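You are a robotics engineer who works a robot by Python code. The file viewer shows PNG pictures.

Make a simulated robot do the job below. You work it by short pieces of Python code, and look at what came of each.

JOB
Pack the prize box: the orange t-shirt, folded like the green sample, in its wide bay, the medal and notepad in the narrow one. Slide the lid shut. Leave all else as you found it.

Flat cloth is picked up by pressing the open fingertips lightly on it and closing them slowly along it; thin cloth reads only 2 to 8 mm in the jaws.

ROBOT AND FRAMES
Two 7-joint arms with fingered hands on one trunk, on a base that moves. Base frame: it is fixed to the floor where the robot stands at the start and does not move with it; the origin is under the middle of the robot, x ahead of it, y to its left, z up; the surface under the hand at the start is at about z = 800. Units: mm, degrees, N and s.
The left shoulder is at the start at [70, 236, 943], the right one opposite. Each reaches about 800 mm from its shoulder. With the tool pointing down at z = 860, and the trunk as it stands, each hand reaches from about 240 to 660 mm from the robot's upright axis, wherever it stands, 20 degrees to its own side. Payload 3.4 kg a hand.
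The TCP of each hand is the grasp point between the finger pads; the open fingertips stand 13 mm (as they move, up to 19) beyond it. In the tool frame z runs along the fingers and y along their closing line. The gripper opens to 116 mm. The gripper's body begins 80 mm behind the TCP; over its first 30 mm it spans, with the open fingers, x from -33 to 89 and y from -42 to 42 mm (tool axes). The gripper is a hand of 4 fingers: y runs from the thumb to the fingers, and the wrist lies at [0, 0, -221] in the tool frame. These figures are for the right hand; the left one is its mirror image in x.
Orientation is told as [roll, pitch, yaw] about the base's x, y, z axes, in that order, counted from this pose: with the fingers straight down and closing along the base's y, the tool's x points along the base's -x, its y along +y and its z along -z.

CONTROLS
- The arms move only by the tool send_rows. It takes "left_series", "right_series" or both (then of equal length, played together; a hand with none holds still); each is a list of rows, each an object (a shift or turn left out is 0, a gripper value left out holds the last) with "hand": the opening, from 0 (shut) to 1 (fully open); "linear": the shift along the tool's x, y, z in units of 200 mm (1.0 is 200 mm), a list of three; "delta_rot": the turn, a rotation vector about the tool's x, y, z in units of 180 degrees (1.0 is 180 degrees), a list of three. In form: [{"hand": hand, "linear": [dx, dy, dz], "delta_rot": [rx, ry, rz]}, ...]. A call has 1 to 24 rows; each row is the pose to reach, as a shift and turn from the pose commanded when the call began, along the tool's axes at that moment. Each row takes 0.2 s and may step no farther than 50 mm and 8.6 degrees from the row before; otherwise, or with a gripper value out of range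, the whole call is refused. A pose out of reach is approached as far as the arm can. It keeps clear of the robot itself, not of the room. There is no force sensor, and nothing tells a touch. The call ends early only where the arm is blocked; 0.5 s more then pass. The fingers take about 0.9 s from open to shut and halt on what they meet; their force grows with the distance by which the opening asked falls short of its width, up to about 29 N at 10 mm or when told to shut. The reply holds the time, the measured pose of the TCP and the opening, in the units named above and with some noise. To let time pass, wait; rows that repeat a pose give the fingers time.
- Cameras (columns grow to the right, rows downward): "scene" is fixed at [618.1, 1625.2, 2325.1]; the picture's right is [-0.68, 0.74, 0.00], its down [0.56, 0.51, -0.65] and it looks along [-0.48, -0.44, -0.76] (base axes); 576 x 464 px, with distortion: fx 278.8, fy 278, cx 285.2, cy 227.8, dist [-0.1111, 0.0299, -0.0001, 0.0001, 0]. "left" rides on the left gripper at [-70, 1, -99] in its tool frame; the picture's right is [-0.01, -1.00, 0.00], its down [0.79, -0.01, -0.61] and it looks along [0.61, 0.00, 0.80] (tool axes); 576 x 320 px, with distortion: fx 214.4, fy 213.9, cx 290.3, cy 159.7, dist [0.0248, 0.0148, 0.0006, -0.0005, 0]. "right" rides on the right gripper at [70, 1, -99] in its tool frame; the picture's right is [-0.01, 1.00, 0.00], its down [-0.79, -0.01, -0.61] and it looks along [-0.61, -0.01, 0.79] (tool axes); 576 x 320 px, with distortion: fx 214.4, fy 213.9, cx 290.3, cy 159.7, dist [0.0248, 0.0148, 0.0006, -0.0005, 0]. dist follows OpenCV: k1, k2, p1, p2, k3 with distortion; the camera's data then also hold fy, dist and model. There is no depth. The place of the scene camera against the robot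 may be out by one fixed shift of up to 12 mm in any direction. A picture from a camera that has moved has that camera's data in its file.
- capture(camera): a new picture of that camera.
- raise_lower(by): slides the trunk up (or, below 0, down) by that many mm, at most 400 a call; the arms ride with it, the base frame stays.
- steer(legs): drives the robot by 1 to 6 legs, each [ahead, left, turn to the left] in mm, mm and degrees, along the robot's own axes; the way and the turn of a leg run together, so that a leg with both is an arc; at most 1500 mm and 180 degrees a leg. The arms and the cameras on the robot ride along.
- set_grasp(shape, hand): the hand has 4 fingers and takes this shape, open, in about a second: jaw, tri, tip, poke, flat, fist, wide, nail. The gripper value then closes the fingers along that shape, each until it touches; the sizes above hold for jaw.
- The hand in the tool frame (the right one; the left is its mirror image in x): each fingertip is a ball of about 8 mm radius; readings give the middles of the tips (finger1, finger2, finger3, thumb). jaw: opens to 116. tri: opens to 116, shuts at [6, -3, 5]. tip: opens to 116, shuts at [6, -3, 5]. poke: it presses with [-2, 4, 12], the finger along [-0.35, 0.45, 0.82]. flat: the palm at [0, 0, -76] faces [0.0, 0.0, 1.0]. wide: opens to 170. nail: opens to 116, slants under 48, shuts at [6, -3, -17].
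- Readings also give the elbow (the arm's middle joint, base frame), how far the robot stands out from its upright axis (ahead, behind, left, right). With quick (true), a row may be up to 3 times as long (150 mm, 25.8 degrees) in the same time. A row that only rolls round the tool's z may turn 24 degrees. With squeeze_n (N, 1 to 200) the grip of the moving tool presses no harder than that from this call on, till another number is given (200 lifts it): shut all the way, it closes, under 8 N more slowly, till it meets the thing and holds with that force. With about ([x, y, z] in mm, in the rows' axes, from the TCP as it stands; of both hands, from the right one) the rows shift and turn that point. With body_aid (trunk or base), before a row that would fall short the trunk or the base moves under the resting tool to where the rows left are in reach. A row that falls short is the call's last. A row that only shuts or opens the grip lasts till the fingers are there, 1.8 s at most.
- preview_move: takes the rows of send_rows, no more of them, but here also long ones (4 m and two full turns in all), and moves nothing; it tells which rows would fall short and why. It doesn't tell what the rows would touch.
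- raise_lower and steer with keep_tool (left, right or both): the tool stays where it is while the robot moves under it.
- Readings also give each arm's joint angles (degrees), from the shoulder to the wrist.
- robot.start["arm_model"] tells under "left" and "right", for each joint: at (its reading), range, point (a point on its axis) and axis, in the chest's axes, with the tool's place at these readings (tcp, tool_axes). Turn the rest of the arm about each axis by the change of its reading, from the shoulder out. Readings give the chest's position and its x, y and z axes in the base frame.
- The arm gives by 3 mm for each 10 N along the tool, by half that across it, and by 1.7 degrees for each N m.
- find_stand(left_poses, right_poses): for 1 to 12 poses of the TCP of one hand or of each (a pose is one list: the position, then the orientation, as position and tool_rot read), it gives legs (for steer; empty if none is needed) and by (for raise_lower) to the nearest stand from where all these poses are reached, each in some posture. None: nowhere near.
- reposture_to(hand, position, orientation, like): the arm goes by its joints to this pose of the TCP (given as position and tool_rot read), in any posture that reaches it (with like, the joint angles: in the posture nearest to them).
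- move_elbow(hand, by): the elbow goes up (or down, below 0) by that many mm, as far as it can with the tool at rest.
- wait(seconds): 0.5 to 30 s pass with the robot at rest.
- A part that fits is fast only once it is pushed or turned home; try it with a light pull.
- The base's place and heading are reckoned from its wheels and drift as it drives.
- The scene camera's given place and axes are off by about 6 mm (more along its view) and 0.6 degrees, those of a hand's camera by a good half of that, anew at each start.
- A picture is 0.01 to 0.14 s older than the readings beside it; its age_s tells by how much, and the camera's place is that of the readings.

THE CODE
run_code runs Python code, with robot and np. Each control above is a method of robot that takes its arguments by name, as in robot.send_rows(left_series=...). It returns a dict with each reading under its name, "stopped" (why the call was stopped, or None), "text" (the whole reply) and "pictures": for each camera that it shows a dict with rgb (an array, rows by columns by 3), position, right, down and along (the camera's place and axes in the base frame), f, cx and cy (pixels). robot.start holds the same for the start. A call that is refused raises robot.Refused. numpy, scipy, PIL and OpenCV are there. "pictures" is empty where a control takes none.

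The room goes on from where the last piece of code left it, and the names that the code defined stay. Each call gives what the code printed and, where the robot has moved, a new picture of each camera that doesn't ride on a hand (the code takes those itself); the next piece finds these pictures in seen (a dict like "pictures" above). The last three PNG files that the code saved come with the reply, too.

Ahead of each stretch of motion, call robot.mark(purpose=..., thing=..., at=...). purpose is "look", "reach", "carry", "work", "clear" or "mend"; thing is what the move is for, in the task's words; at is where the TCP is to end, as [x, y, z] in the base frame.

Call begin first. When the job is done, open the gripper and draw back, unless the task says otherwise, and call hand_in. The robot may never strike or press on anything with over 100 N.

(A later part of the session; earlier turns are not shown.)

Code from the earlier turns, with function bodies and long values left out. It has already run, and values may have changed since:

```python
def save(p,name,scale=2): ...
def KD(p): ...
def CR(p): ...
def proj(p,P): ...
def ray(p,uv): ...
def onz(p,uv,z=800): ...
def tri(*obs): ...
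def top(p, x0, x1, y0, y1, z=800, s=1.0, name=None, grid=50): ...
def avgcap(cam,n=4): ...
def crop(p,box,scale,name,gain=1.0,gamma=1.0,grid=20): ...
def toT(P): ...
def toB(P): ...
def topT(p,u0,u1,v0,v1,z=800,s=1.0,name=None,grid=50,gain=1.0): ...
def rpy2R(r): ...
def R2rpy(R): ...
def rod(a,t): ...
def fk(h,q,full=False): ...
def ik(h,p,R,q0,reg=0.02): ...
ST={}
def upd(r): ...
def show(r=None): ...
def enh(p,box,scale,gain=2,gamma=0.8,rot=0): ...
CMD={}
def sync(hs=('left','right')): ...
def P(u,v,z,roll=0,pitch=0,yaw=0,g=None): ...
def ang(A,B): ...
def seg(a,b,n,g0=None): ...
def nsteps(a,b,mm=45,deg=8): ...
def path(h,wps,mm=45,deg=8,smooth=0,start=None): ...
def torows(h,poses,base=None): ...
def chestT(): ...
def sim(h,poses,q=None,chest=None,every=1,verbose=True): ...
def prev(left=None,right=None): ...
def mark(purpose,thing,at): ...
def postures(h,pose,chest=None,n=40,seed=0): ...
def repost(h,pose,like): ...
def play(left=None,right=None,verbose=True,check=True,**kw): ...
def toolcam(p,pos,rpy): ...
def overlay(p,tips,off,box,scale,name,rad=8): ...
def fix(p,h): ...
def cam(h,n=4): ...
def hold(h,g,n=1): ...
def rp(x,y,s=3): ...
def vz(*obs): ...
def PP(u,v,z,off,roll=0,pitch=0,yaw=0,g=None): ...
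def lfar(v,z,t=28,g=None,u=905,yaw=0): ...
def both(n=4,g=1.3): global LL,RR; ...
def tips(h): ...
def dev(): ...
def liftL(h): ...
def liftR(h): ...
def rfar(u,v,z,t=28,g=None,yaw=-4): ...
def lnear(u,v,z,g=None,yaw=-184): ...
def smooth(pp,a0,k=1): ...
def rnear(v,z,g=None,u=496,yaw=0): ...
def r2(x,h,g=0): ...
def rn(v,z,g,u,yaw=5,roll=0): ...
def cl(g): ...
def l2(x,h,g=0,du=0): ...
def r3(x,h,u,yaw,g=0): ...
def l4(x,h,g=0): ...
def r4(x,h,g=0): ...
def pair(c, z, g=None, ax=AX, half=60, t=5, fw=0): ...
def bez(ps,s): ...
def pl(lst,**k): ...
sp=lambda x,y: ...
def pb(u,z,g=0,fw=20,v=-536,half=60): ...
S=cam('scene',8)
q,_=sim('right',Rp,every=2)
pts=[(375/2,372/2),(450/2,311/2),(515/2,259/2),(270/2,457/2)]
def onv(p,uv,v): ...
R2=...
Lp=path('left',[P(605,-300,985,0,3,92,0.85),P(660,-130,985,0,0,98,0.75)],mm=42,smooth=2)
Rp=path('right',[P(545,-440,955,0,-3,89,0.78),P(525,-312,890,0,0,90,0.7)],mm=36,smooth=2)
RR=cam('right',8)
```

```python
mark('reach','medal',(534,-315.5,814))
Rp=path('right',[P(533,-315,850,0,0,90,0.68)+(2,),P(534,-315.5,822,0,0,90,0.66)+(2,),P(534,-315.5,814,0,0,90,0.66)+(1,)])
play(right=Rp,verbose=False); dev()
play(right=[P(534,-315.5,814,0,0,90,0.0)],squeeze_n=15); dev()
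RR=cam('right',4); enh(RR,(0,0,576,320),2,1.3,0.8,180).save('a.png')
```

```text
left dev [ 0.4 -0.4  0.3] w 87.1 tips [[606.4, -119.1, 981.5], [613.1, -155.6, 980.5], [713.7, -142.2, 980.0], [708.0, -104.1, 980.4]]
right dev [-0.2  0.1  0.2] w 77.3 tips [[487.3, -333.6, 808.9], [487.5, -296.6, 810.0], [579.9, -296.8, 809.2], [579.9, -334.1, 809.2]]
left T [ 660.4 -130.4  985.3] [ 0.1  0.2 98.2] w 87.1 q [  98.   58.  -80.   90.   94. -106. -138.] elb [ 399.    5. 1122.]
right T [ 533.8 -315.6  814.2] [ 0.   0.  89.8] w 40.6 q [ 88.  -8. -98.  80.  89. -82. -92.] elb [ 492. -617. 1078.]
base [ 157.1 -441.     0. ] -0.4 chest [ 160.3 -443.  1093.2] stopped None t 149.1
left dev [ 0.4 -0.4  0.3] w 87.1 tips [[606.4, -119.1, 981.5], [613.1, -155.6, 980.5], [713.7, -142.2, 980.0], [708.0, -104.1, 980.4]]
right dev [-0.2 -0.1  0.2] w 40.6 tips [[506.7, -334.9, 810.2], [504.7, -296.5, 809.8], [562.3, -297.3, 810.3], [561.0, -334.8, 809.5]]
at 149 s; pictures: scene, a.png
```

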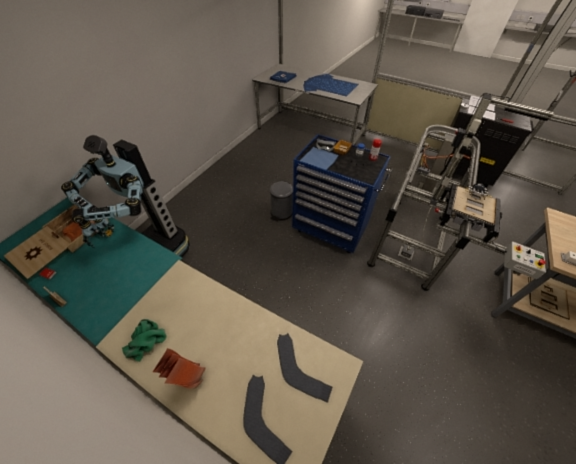

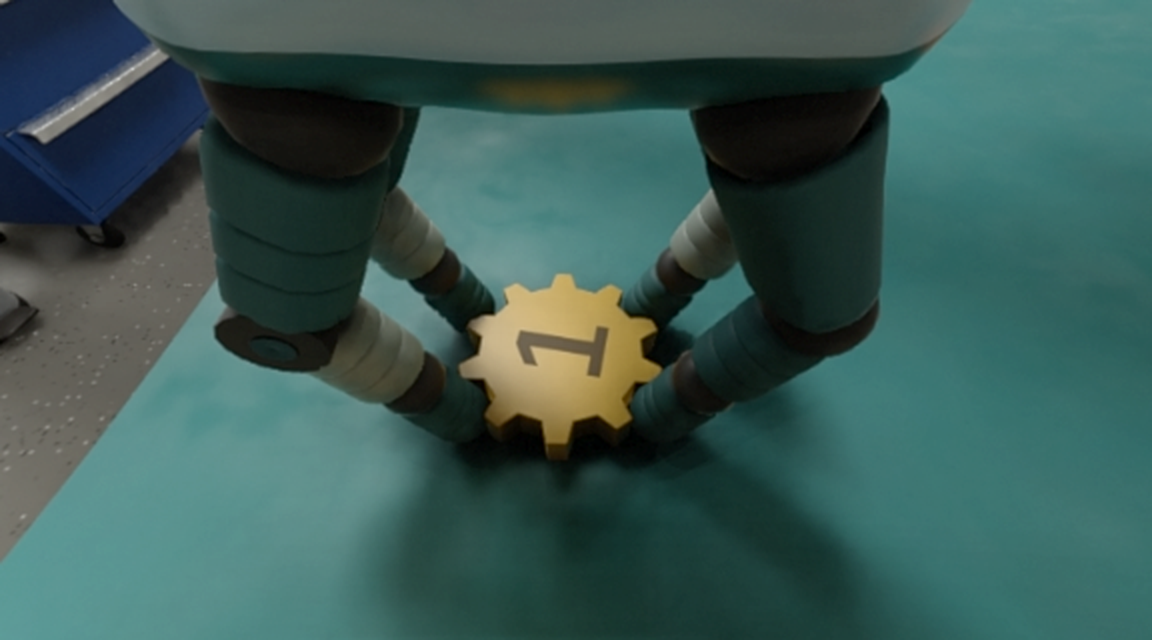

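```python
mark('carry','medal',(672,-706,895))
Rp=path('right',[P(534,-315.5,828,0,0,90)+(1,),P(536,-318,890,0,0,90)+(2,),P(555,-370,930,0,0,90)+(2,),P(665,-680,930,0,0,89.5)+(8,),P(672,-706,895,0,0,89)+(2,)],smooth=1)
play(right=Rp); dev(); print(ST['stands out'])
RR=cam('right',6); enh(RR,(0,0,576,320),2,1.5,0.8,180).save('a.png')
topT(RR,560,800,-800,-600,z=840,s=4,name='b.png',grid=10,gain=1.5)
```

```text
left T [ 660.2 -130.6  984.9] [ 0.1  0.1 98.2] w 87.1 q [ 100.   58.  -82.   90.   95. -106. -138.] elb [ 397.    5. 1122.]
right T [ 672.2 -706.4  895.4] [-0.1  0.1 89.1] w 38.9 q [  96.   51.  -93.   91.   93.  -92. -139.] elb [ 416. -878. 1108.]
base [ 157.1 -441.     0. ] -0.4 chest [ 160.4 -444.6 1089.9] stopped None t 153.6
left dev [ 0.2 -0.6 -0.1] w 87.1 tips [[606.2, -119.3, 981.2], [612.9, -155.8, 980.0], [713.5, -142.3, 979.5], [707.8, -104.2, 980.1]]
right dev [ 0.2 -0.4  0.4] w 38.9 tips [[646.4, -724.9, 890.9], [645.8, -687.3, 891.5], [700.9, -688.4, 891.5], [697.9, -725.3, 891.4]]
[580.0, 260.0, 520.0, 500.0]
at 154 s; pictures: scene, a.png, b.png
```

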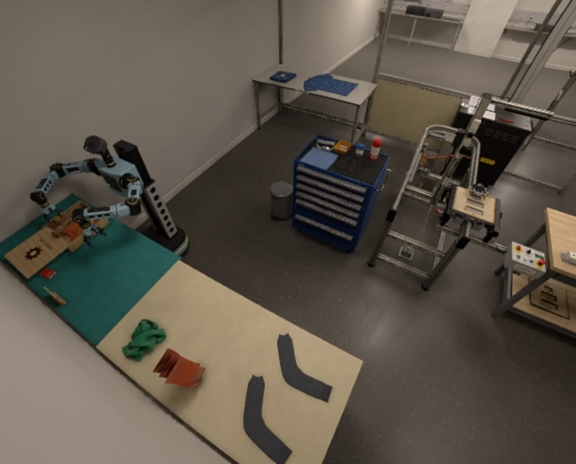

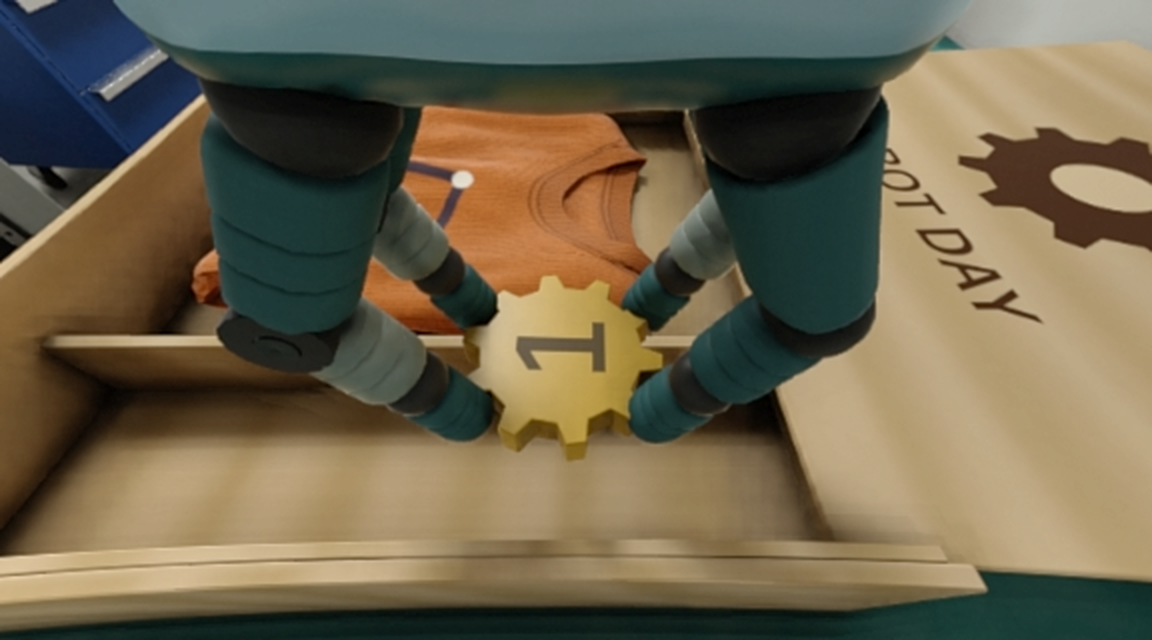

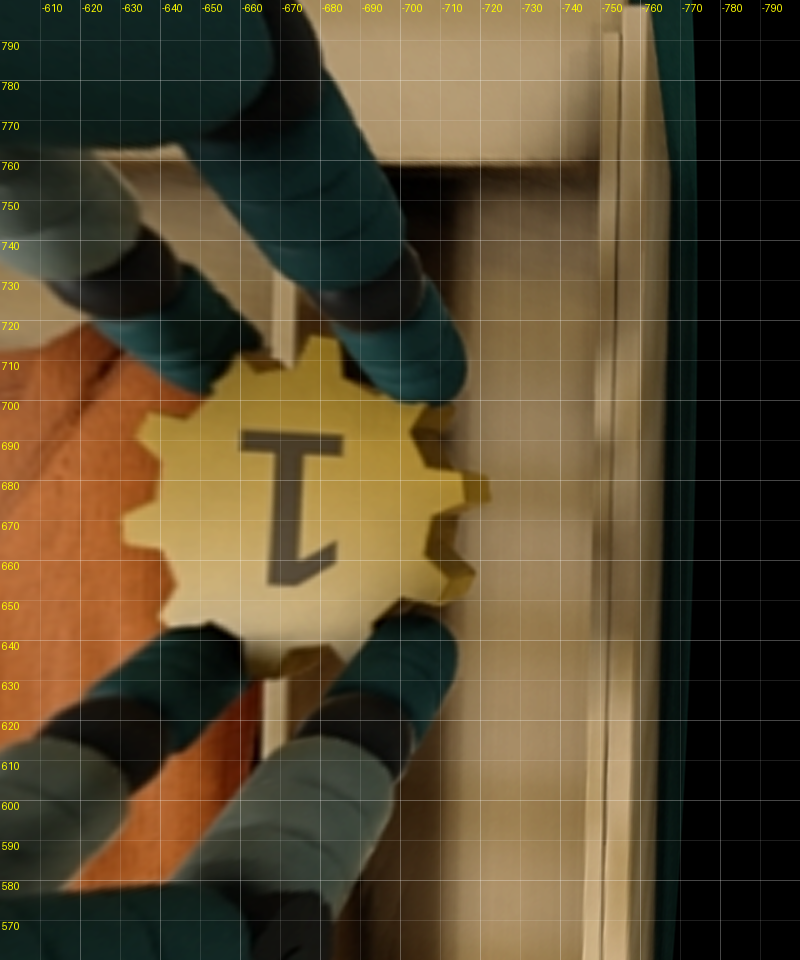

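```python
def T_on(p,pts,z,s=2): return np.array([toT(x) for x in onz(p,[rp(a,b,s) for a,b in pts],z)]).round(1)
print('divider top near edge',T_on(RR,[(50,347),(200,347),(445,346),(690,346)],840))
print('divider bottom',T_on(RR,[(115,390),(300,390)],806))
print('right wall inner top',T_on(RR,[(5,556),(300,543),(600,539),(940,546)],868))
print('lid edge',T_on(RR,[(780,400),(825,520)],859))
print('front wall bottom',T_on(RR,[(115,390),(5,520)],806))
print(toT(RR['position']))
enh(RR,(220,60,370,200),7,1.5,0.8,180).save('a.png')
enh(RR,(420,30,576,180),7,1.8,0.7,180).save('b.png')
```

```text
divider top near edge [[ 463.8 -667.5  840. ]
 [ 520.5 -669.2  840. ]
 [ 622.8 -671.2  840. ]
 [ 728.9 -673.5  840. ]]
divider bottom [[ 461.3 -669.4  806. ]
 [ 545.5 -672.3  806. ]]
right wall inner top [[ 535.7 -749.8  868. ]
 [ 604.3 -751.6  868. ]
 [ 683.  -753.1  868. ]
 [ 770.7 -755.3  868. ]]
lid edge [[ 748.9 -709.2  859. ]
 [ 749.2 -747.4  859. ]]
front wall bottom [[ 461.3 -669.4  806. ]
 [ 458.4 -724.5  806. ]]
[ 674.42944834 -776.09422399  995.01174   ]
at 154 s; pictures: a.png, b.png
```

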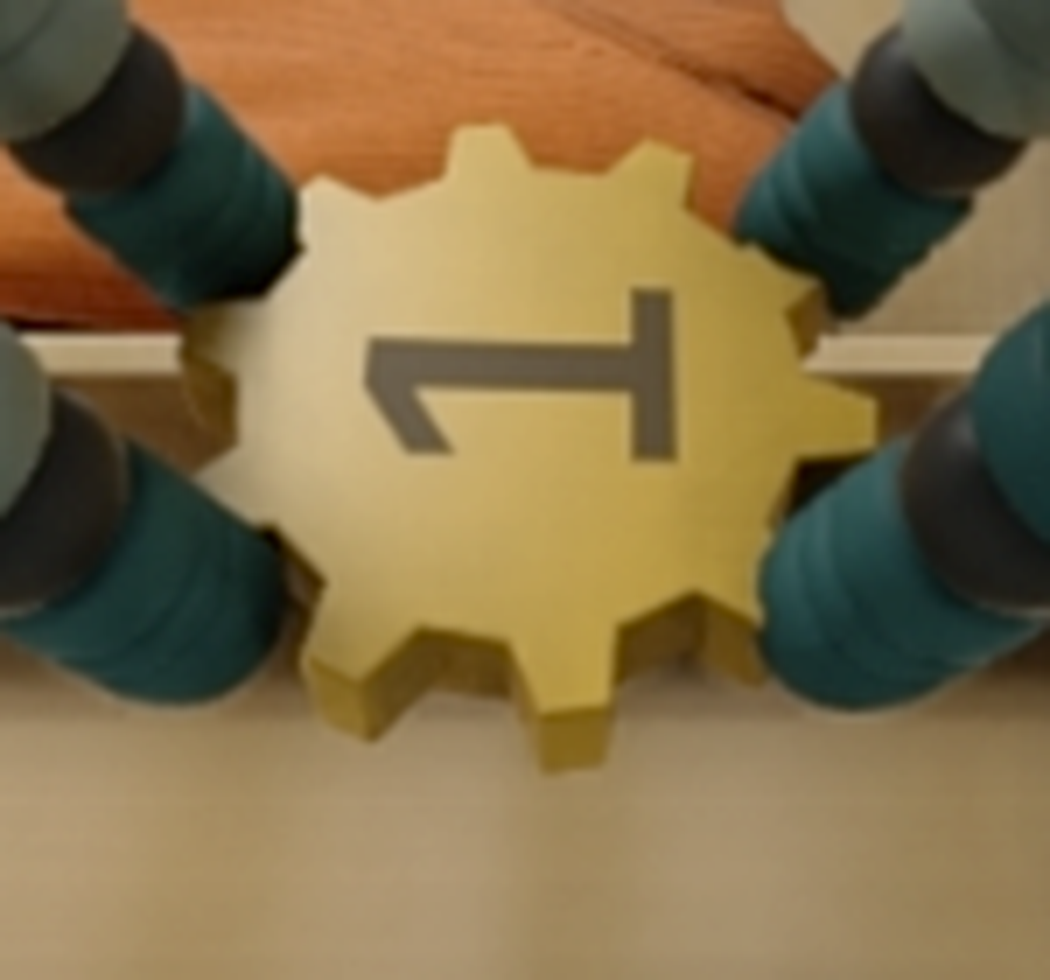

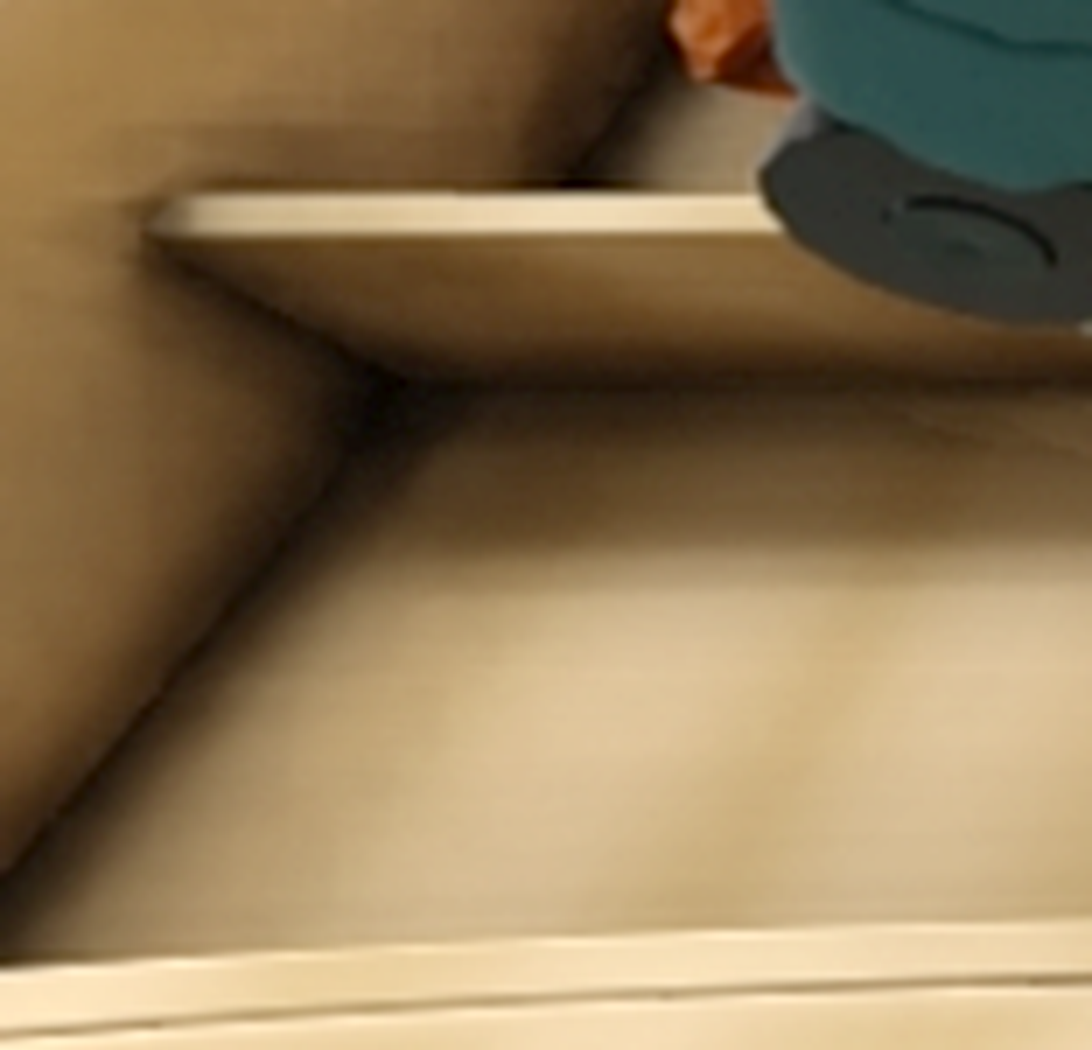

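```python
mark('carry','medal',(668,-713,820.5))
Rp=path('right',[P(668,-713,878,0,0,88.7)+(1,),P(668,-713,830,0,0,88.7)+(3,),P(668,-713,820.5,0,0,88.7)+(2,)])
play(right=Rp,verbose=False); dev()
RR=cam('right',4); enh(RR,(0,0,576,320),2,1.6,0.8,180).save('a.png')
```

```text
left dev [ 0.2 -0.6 -0.1] w 87.1 tips [[606.2, -119.3, 981.2], [612.9, -155.8, 980.0], [713.5, -142.3, 979.5], [707.8, -104.2, 980.1]]
right dev [-0.5 -0.   0.3] w 38.9 tips [[641.5, -731.3, 816.3], [641.2, -693.7, 817.0], [696.3, -695.3, 816.9], [693.0, -732.1, 816.7]]
at 155 s; pictures: scene, a.png
```

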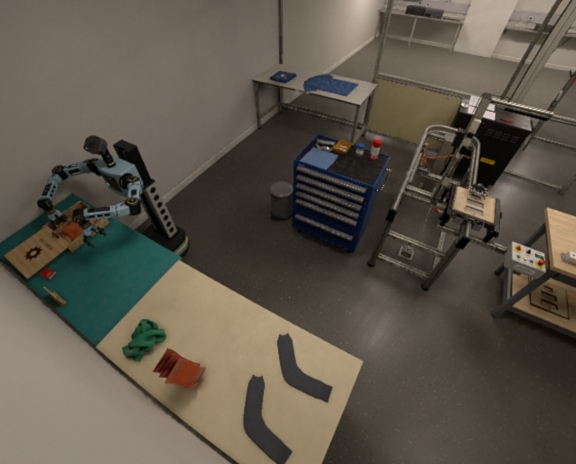

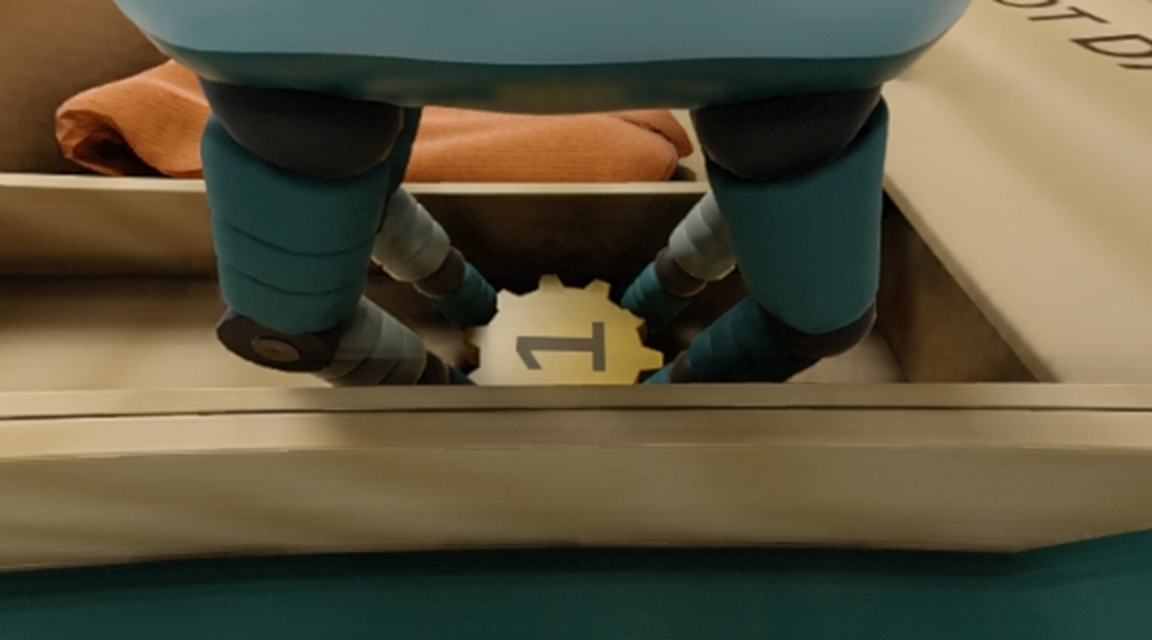

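```python
R_low=RR
mark('clear','medal',(668,-713,930))
Rp=[P(668,-713,820,0,0,88.7,0.42),P(668,-713,820,0,0,88.7,0.5)]
play(right=Rp,verbose=False); dev()
Rp=path('right',[P(668,-713,835,0,0,88.7,0.5)+(1,),P(668,-713,900,0,0,88.7,0.5)+(2,),P(664,-700,935,0,0,88.7,0.6)+(1,)])
play(right=Rp)
RR=cam('right',6); enh(RR,(0,0,576,320),2,1.5,0.8,180).save('a.png')
S=cam('scene',8); enh(S,(30,120,190,260),6,1.4,0.85).save('b.png')
```

```text
left dev [ 0.2 -0.6 -0.1] w 87.1 tips [[606.2, -119.3, 981.2], [612.9, -155.8, 980.0], [713.5, -142.3, 979.5], [707.8, -104.2, 980.1]]
right dev [-0.4 -0.7  0.3] w 56.6 tips [[631.4, -731.7, 815.7], [632.2, -693.5, 816.4], [703.9, -695.1, 816.0], [704.3, -733.7, 816.3]]
left T [ 660.4 -130.9  985.1] [ 0.1  0.1 98.2] w 87.1 q [  99.   58.  -82.   90.   95. -105. -138.] elb [ 397.    5. 1125.]
right T [ 663.6 -699.8  935.4] [-0.2  0.1 88.6] w 68.3 q [  97.   51.  -89.   93.   95.  -97. -137.] elb [ 415. -878. 1119.]
base [ 157.1 -441.     0. ] -0.4 chest [ 160.3 -444.6 1093.3] stopped None t 158.4
at 158 s; pictures: scene, a.png, b.png
```

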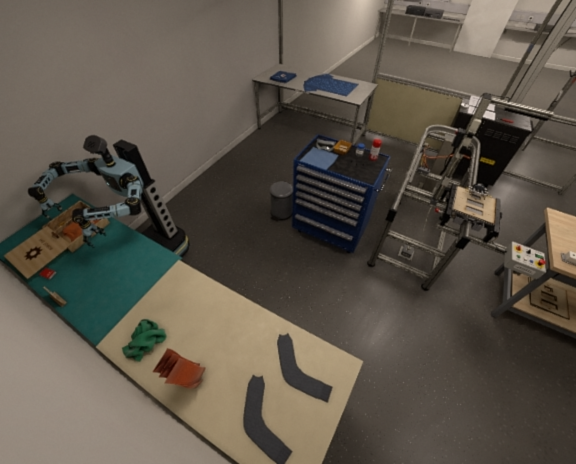

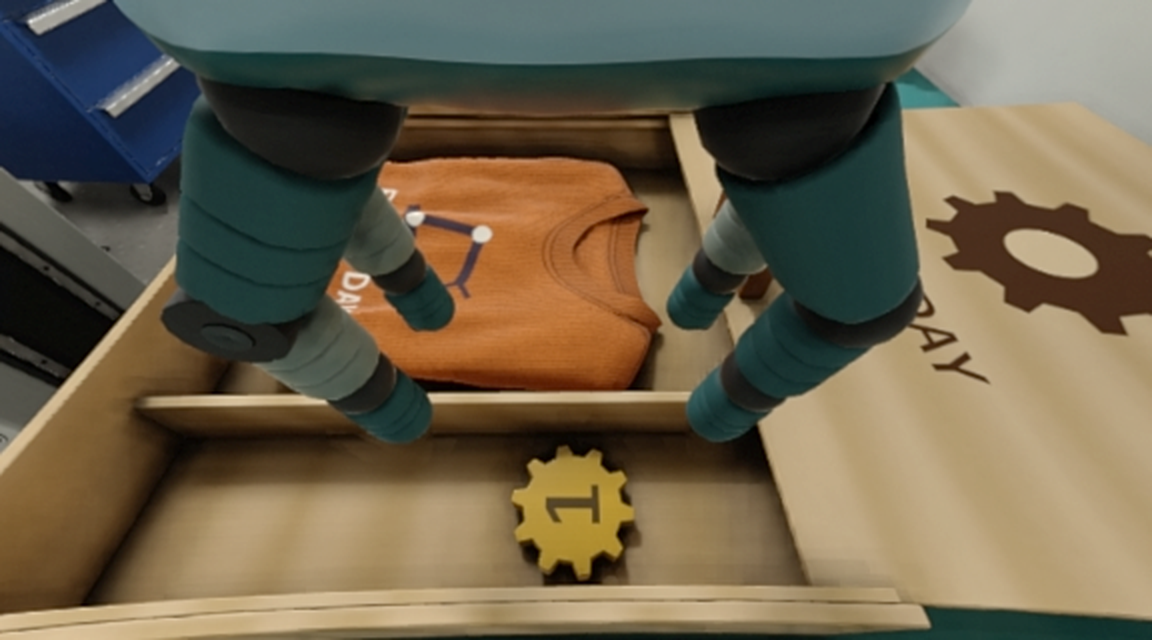

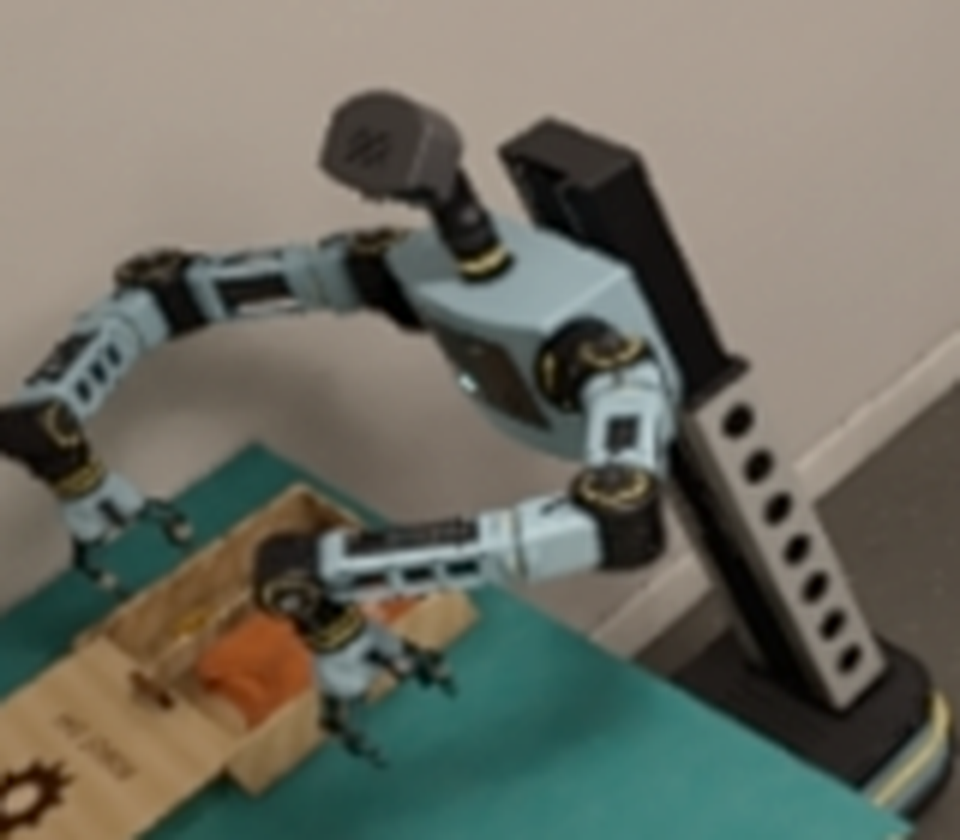

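```python
sp=lambda x,y:(30+x/6-.5,120+y/6-.5)
for name,pt in [('chest bottom',sp(570,455)),('chest lower front',sp(490,418)),('screen btm',sp(540,425)),('col front btm',sp(840,712)),('col front top',sp(695,405))]:
    print(name,[onv(S,[pt],v)[0].round().tolist() for v in(-441,-400,-350)])
LL=cam('left',4)
print('col in left cam',[onv(LL,[rp(985,490,2),rp(1150,420,2)],v).round().tolist() for v in(-350,-330)])
# reach check for the notepad
c0,A0=chestT()
for bu,dz in[(360,0),(370,0),(370,30),(380,30),(385,50)]:
    c=c0+np.array([bu-157,0,dz])
    q,w=sim('left',path('left',[P(983,-372,900,0,4,101),P(983,-372,814,0,4,101)],start=(CMD['left'][0]+[bu-157,0,dz],CMD['left'][1])),chest=(c,A0),verbose=False)
    print(bu,dz,q.round(),round(w,1))
```

```text
chest bottom [[222.0, -441.0, 873.0], [238.0, -400.0, 904.0], [257.0, -350.0, 943.0]]
chest lower front [[287.0, -441.0, 990.0], [302.0, -400.0, 1019.0], [320.0, -350.0, 1055.0]]
screen btm [[236.0, -441.0, 938.0], [252.0, -400.0, 968.0], [272.0, -350.0, 1005.0]]
col front btm [[39.0, -441.0, 125.0], [60.0, -400.0, 173.0], [84.0, -350.0, 231.0]]
col front top [[30.0, -441.0, 812.0], [51.0, -400.0, 845.0], [76.0, -350.0, 885.0]]
col in left cam [[[81.0, -350.0, 414.0], [106.0, -350.0, 654.0]], [[120.0, -330.0, 461.0], [144.0, -330.0, 684.0]]]
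360 0 [  84.    3.  -89.   33.   89.  -82. -139.] 0.0
370 0 [  83.    7.  -89.   41.   88.  -82. -134.] 0.0
370 30 [  81.    6.  -90.   38.   88.  -79. -136.] 0.0
380 30 [  81.    9.  -90.   45.   87.  -79. -132.] 0.0
385 50 [  79.    9.  -91.   46.   86.  -77. -132.] 0.0
at 158 s; pictures: none, as the robot has not moved
```

```python
mark('reach','notepad',(868,-130,1015))
r=upd(robot.raise_lower(by=30)); print(r['text'].split('\n')[0])
r=upd(robot.steer(legs=[[210,4,0]])); print(r['text'].split('\n')[0]); sync(); show(); print(ST['stands out'])
both()
```

```text
clock: 159.6
clock: 161.9
left T [ 871.8 -131.8 1014.3] [ 0.2  0.1 97.9] w 87.1 q [  99.   58.  -82.   90.   95. -105. -138.] elb [ 609.    6. 1155.]
right T [ 872.6 -701.3  964.6] [ 0.   0.  88.3] w 68.6 q [  97.   51.  -88.   93.   95.  -97. -137.] elb [ 623. -878. 1150.]
base [ 368.1 -444.9    0. ] -0.9 chest [ 370.3 -443.2 1125.3] stopped None t 161.9
[580.0, 260.0, 520.0, 500.0]
at 162 s; pictures: scene, hands.png
```

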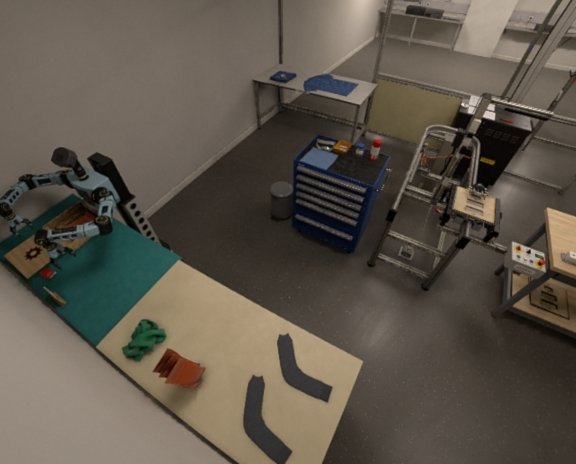

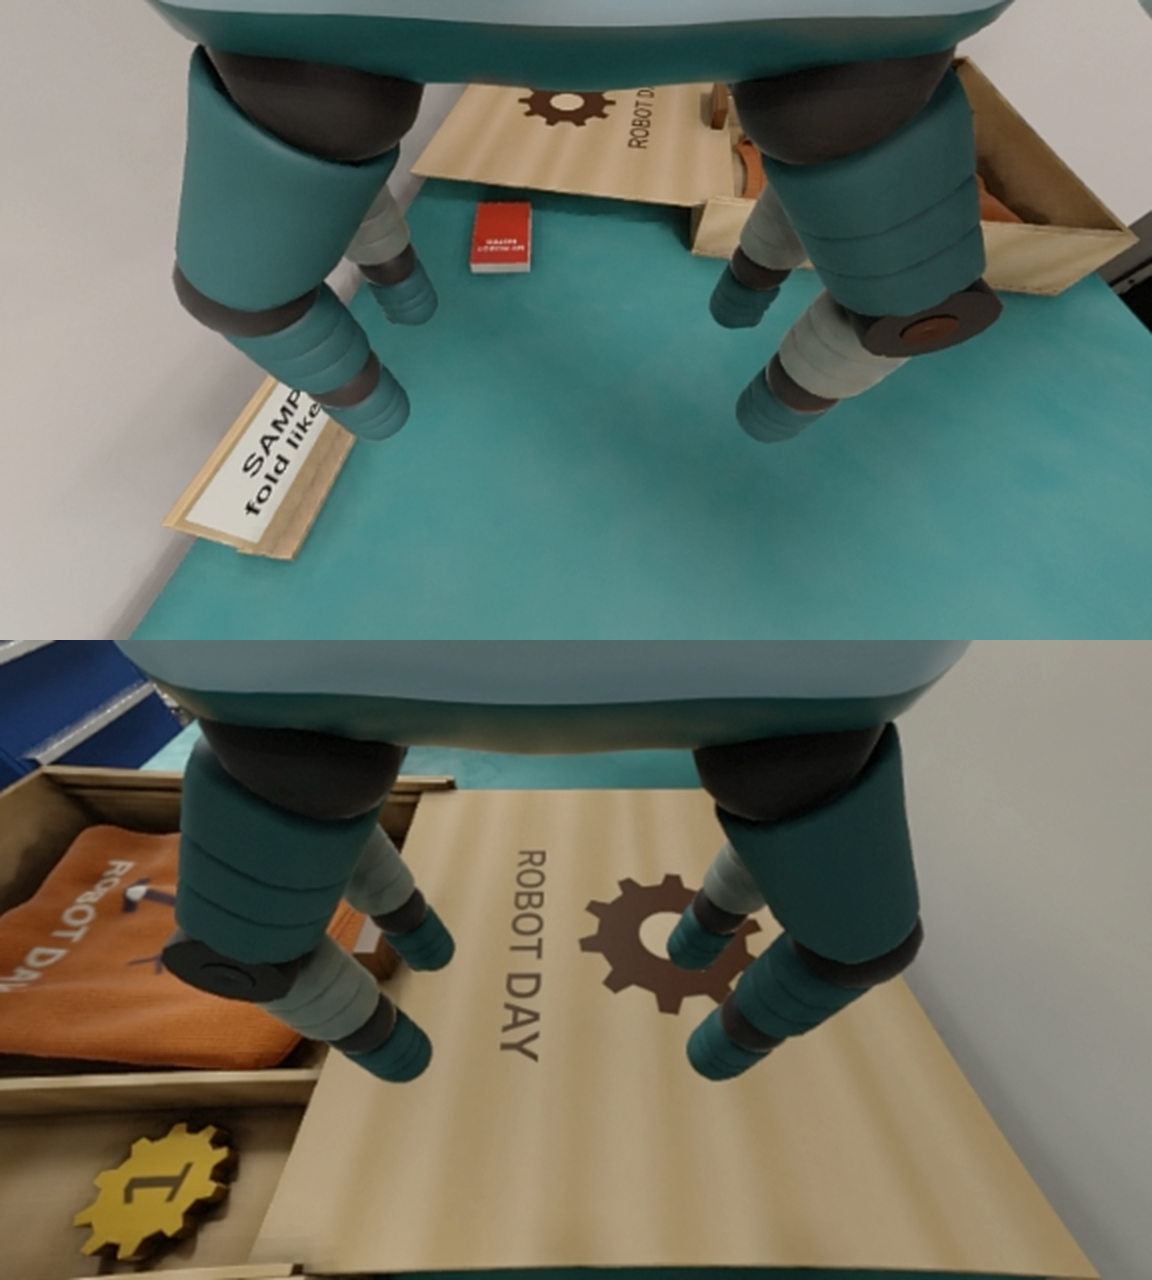

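```python
LL=cam('left',8)
enh(LL,(290,165,380,245),12,1.3,0.8,180).save('a.png')
topT(LL,900,1100,-500,-300,z=812,s=5,name='b.png',grid=10,gain=1.3)
print('lid edge',T_on(LL,[(412,175),(550,190),(690,205)],856))
print('lid edge R',T_on(RR,[(460,790-640),(710,789-640)],859))
print('sign',T_on(LL,[(293,559),(355,440)],800), T_on(LL,[(165,523)],890))
print(toT(LL['position']))
```

```text
lid edge [[1076.4 -413.7  856. ]
 [ 934.9 -411.6  856. ]
 [ 799.8 -408.6  856. ]]
lid edge R [[ 792.  -428.7  859. ]
 [1005.4 -435.8  859. ]]
sign [[1042.6  -82.9  800. ]
 [1040.3 -161.3  800. ]] [[1056.5  -83.5  890. ]]
[ 862.9476508   -61.40654091 1113.4002    ]
at 162 s; pictures: a.png, b.png
```

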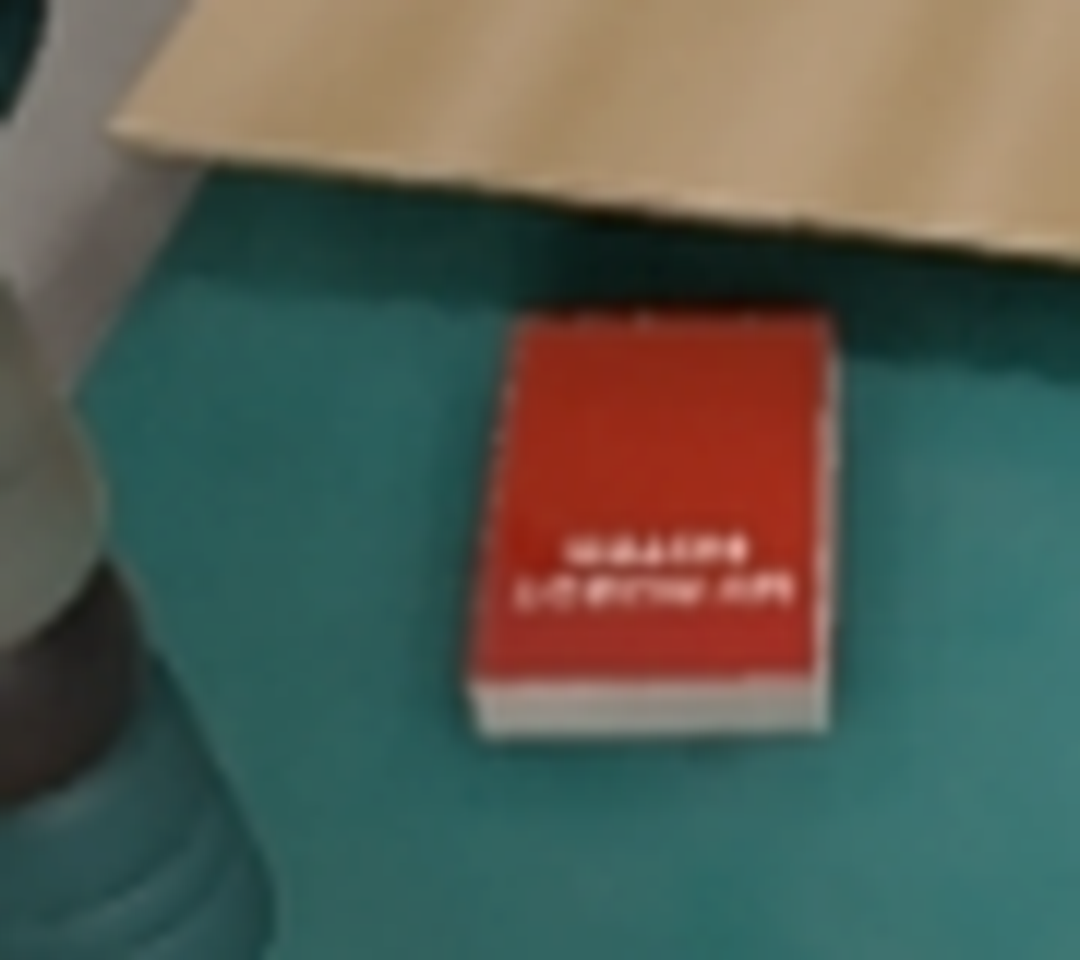

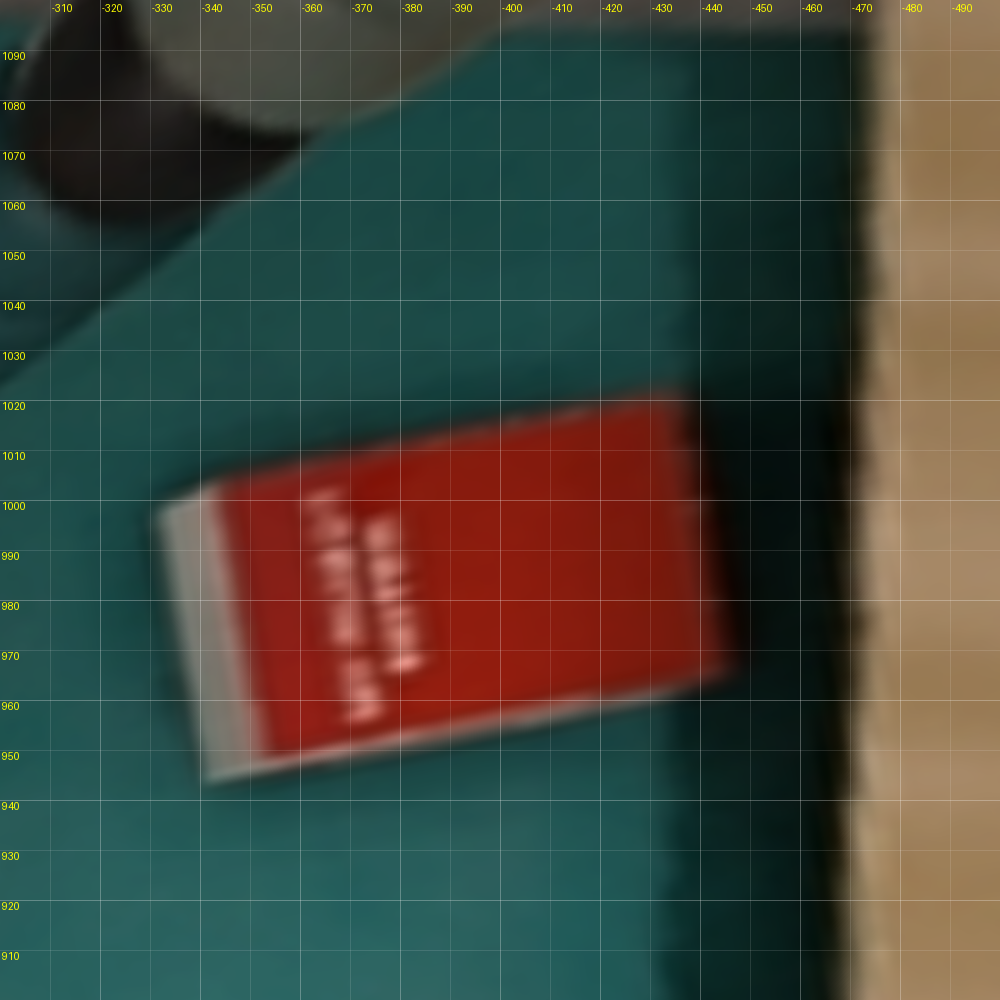

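```python
Lp=path('left',[P(945,-290,945,0,3,100,0.72),P(976,-347,872,0,4,100.8,0.7)],mm=40,smooth=2)
q,_=sim('left',Lp,every=2)
L2=path('left',[P(980,-370,815,0,4,100.8),P(965,-300,822,0,4,104),P(850,-280,835,0,4,140),P(725,-290,815,0,4,178.7),P(725,-290,900,0,4,178.7),P(760,-60,960,0,4,178.7)],start=Lp[-1])
sim('left',L2,q=q,every=3)
Rp=path('right',[P(800,-600,965,0,0,88.7,0.9),P(750,-290,900,0,0,88.7,1),P(750,-290,814,0,0,88.7,1)])
sim('right',Rp,every=3)
prev(Lp)
```

```text
left 0 [ 886. -163. 1000.] [  97.   53.  -83.   87.   94. -103. -136.] 0.0 0.0 elb [ 630.  -11. 1152.]
left 2 [ 916. -227.  973.] [  94.   42.  -84.   80.   93.  -98. -131.] 0.0 0.0 elb [ 666.  -51. 1145.]
left 4 [ 943. -285.  941.] [  91.   30.  -85.   70.   91.  -93. -129.] 0.0 0.0 elb [ 693.  -99. 1133.]
left 6 [ 966. -328.  896.] [  87.   20.  -87.   58.   89.  -88. -131.] 0.0 0.0 elb [ 709. -146. 1115.]
left 7 [ 976. -347.  872.] [  85.   14.  -87.   50.   88.  -85. -133.] 0.0 0.0 elb [ 713. -174. 1105.]
left 0 [ 978. -358.  844.] [  83.   11.  -88.   46.   88.  -82. -134.] 0.0 0.0 elb [ 713. -190. 1092.]
left 3 [ 965. -300.  822.] [  81.   23.  -89.   58.   87.  -80. -130.] 0.0 0.0 elb [ 701. -131. 1083.]
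left 6 [ 896. -288.  830.] [ 80.  39. -90.  87.  83. -80. -95.] 0.0 0.0 elb [ 671.  -63. 1087.]
left 9 [ 825. -282.  831.] [ 79.  49. -90. 109.  78. -81. -61.] 0.0 0.0 elb [ 641.  -24. 1087.]
left 12 [ 750. -288.  819.] [ 75.  54. -92. 126.  71. -82. -26.] 0.0 0.0 elb [ 620.   -6. 1079.]
left 15 [ 725. -290.  900.] [ 83.  56. -84. 134.  83. -92. -14.] 0.0 0.0 elb [ 618.    1. 1106.]
left 18 [ 742. -175.  930.] [ 85.  79. -80. 132.  90. -92. -38.] 0.0 0.0 elb [ 526.   53. 1124.]
left 21 [760. -60. 960.] [ 87.  90. -77. 119.  93. -95. -62.] 0.0 0.0 elb [ 471.   64. 1131.]
right 0 [ 848. -668.  965.] [  97.   50.  -88.   99.   96.  -96. -130.] 0.0 0.0 elb [ 628. -875. 1150.]
right 3 [ 794. -561.  957.] [  97.   39.  -88.  109.   97.  -94. -109.] 0.0 0.0 elb [ 661. -834. 1153.]
right 6 [ 775. -445.  932.] [ 95.  18. -90. 100.  95. -91. -97.] 0.0 0.0 elb [ 702. -741. 1148.]
right 9 [ 756. -329.  908.] [ 93.  -6. -92.  81.  93. -88. -93.] 0.0 0.0 elb [ 704. -629. 1136.]
right 12 [ 750. -290.  814.] [  83.  -16. -100.   68.   87.  -80.  -95.] 0.0 0.0 elb [ 689. -584. 1090.]
every row is in reach
left fingertips at the last pose, as now bent (base frame): [[973.0, -124.0, 867.0], [989.0, -158.0, 869.0], [1082.0, -117.0, 869.0], [1067.0, -82.0, 866.0]]
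at 162 s; pictures: scene
```

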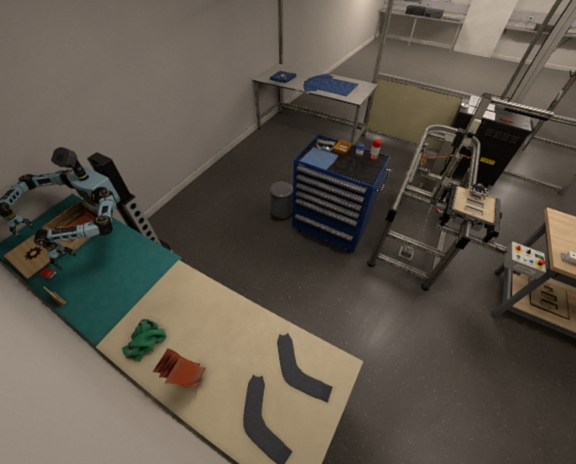

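```python
mark('reach','notepad',(976,-347,872))
play(left=Lp)
LL=cam('left',8); enh(LL,(0,0,576,320),2,1.4,0.8,180).save('a.png')
topT(LL,900,1100,-500,-300,z=813,s=5,name='b.png',grid=10,gain=1.3)
print(toT(LL['position']))
```

```text
left T [ 975.5 -347.3  873.2] [  0.1   3.8 100.9] w 80.9 q [  85.   14.  -86.   51.   87.  -86. -132.] elb [ 711. -171. 1104.]
right T [ 871.6 -702.1  965. ] [-0.1  0.  88.3] w 68.6 q [  97.   51.  -88.   93.   94.  -96. -137.] elb [ 622. -878. 1151.]
base [ 368.2 -444.9    0. ] -0.9 chest [ 369.8 -444.  1126.6] stopped None t 164.0
[ 961.65473413 -271.36865166  967.52705   ]
at 164 s; pictures: scene, a.png, b.png
```

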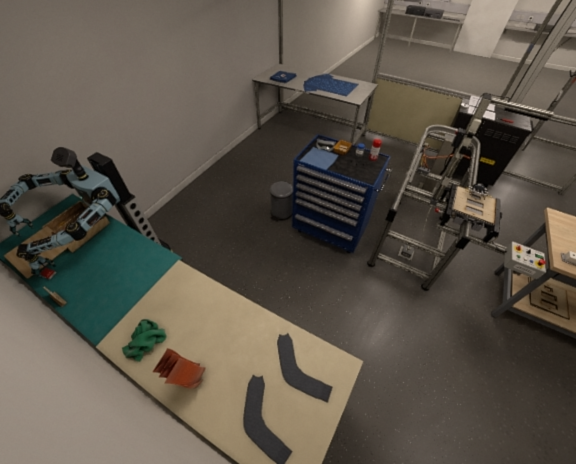

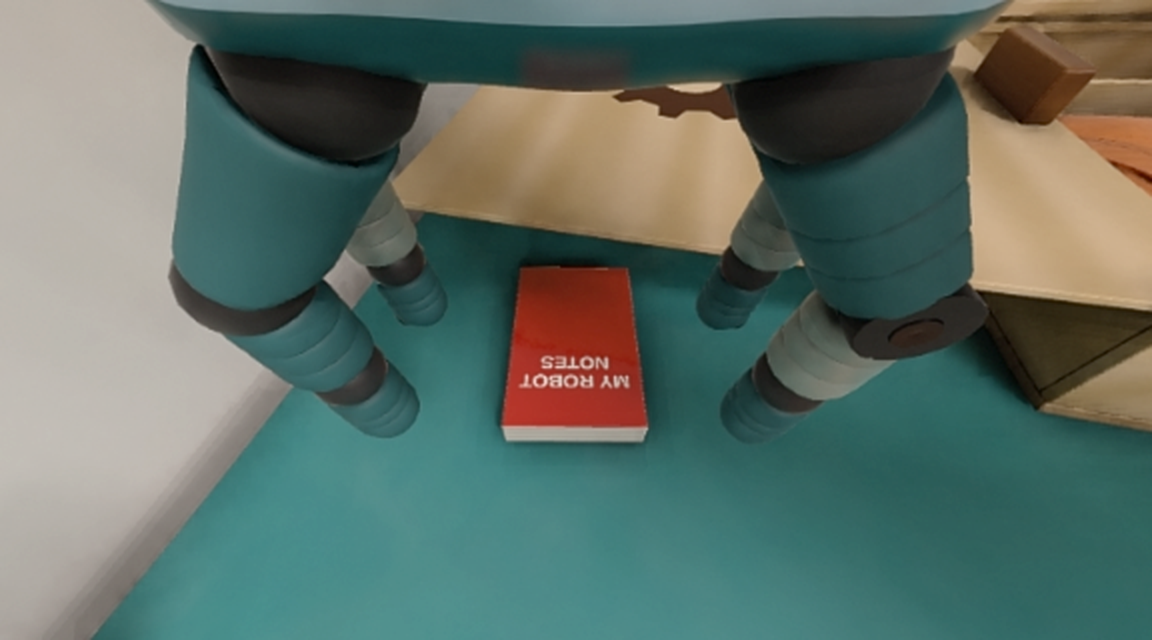

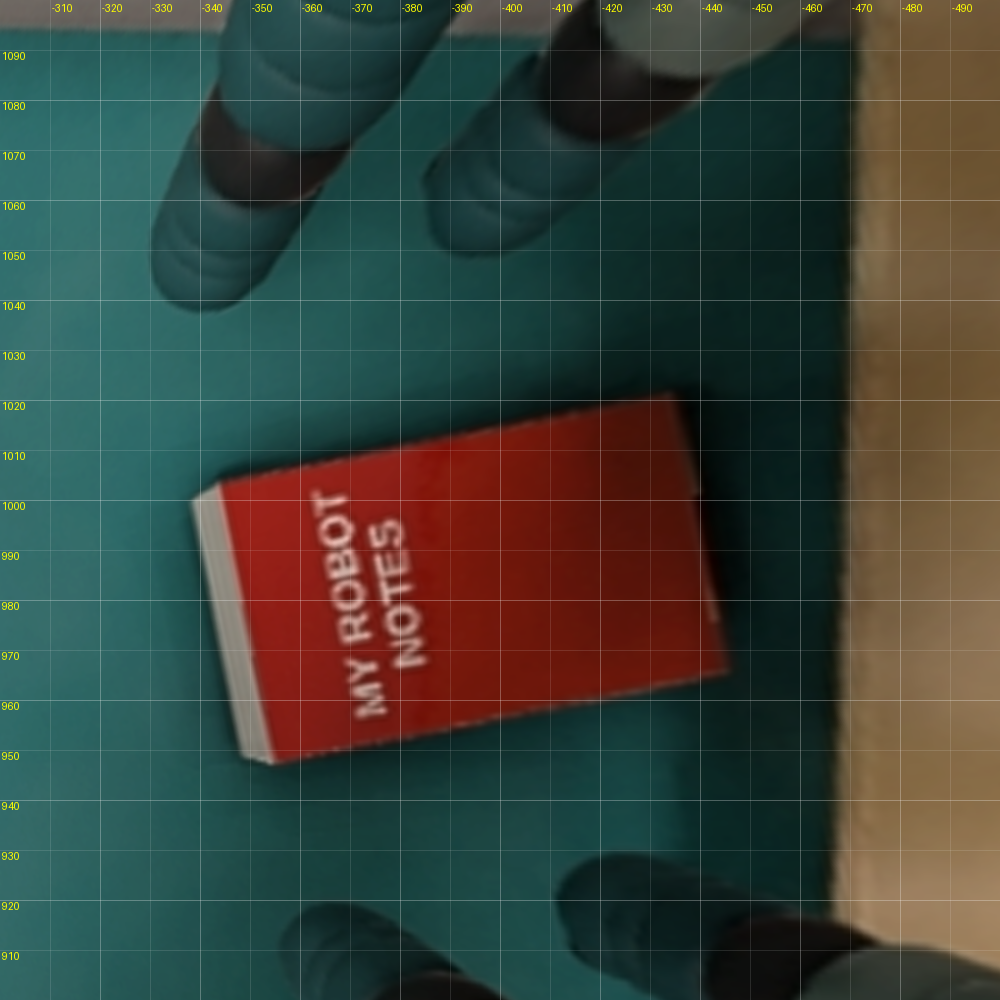

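```python
mark('reach','notepad',(979.8,-371,814.3))
Lp=path('left',[P(977.5,-358,840,0,3,101.2,0.68)+(2,),P(979.5,-369,820,0,3,101.2,0.66)+(2,),P(979.8,-371,814.3,0,3,101.2,0.66)+(1,)])
play(left=Lp,verbose=False); dev()
play(left=[P(979.8,-371,814.3,0,3,101.2,0.0)],squeeze_n=12); dev()
LL=cam('left',4); enh(LL,(0,0,576,320),2,1.5,0.8,180).save('a.png')
```

```text
left dev [-0.6  0.8  0.6] w 78.7 tips [[931.7, -361.0, 808.7], [938.4, -397.4, 811.5], [1027.7, -380.4, 810.4], [1022.0, -342.5, 808.6]]
right dev [-0.9 -1.   0.3] w 68.6 tips [[828.0, -719.9, 960.6], [830.0, -682.0, 960.3], [914.7, -685.0, 960.3], [914.2, -721.5, 959.7]]
left T [ 979.2 -370.   814.8] [ -0.1   3.  101.4] w 51.5 q [  80.    7.  -87.   40.   84.  -81. -134.] elb [ 710. -209. 1078.]
right T [ 871.7 -702.3  964.9] [-0.1  0.  88.3] w 68.6 q [  97.   51.  -88.   93.   94.  -96. -137.] elb [ 622. -878. 1151.]
base [ 368.2 -444.9    0. ] -0.9 chest [ 370.  -444.2 1126.5] stopped None t 168.2
left dev [-0.6  1.   0.5] w 51.5 tips [[941.6, -358.4, 809.4], [947.9, -395.7, 811.3], [1015.4, -382.5, 811.2], [1007.6, -344.3, 809.5]]
right dev [-0.9 -1.   0.3] w 68.6 tips [[828.0, -719.9, 960.6], [830.0, -682.0, 960.3], [914.7, -685.0, 960.3], [914.2, -721.5, 959.7]]
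at 168 s; pictures: scene, a.png
```

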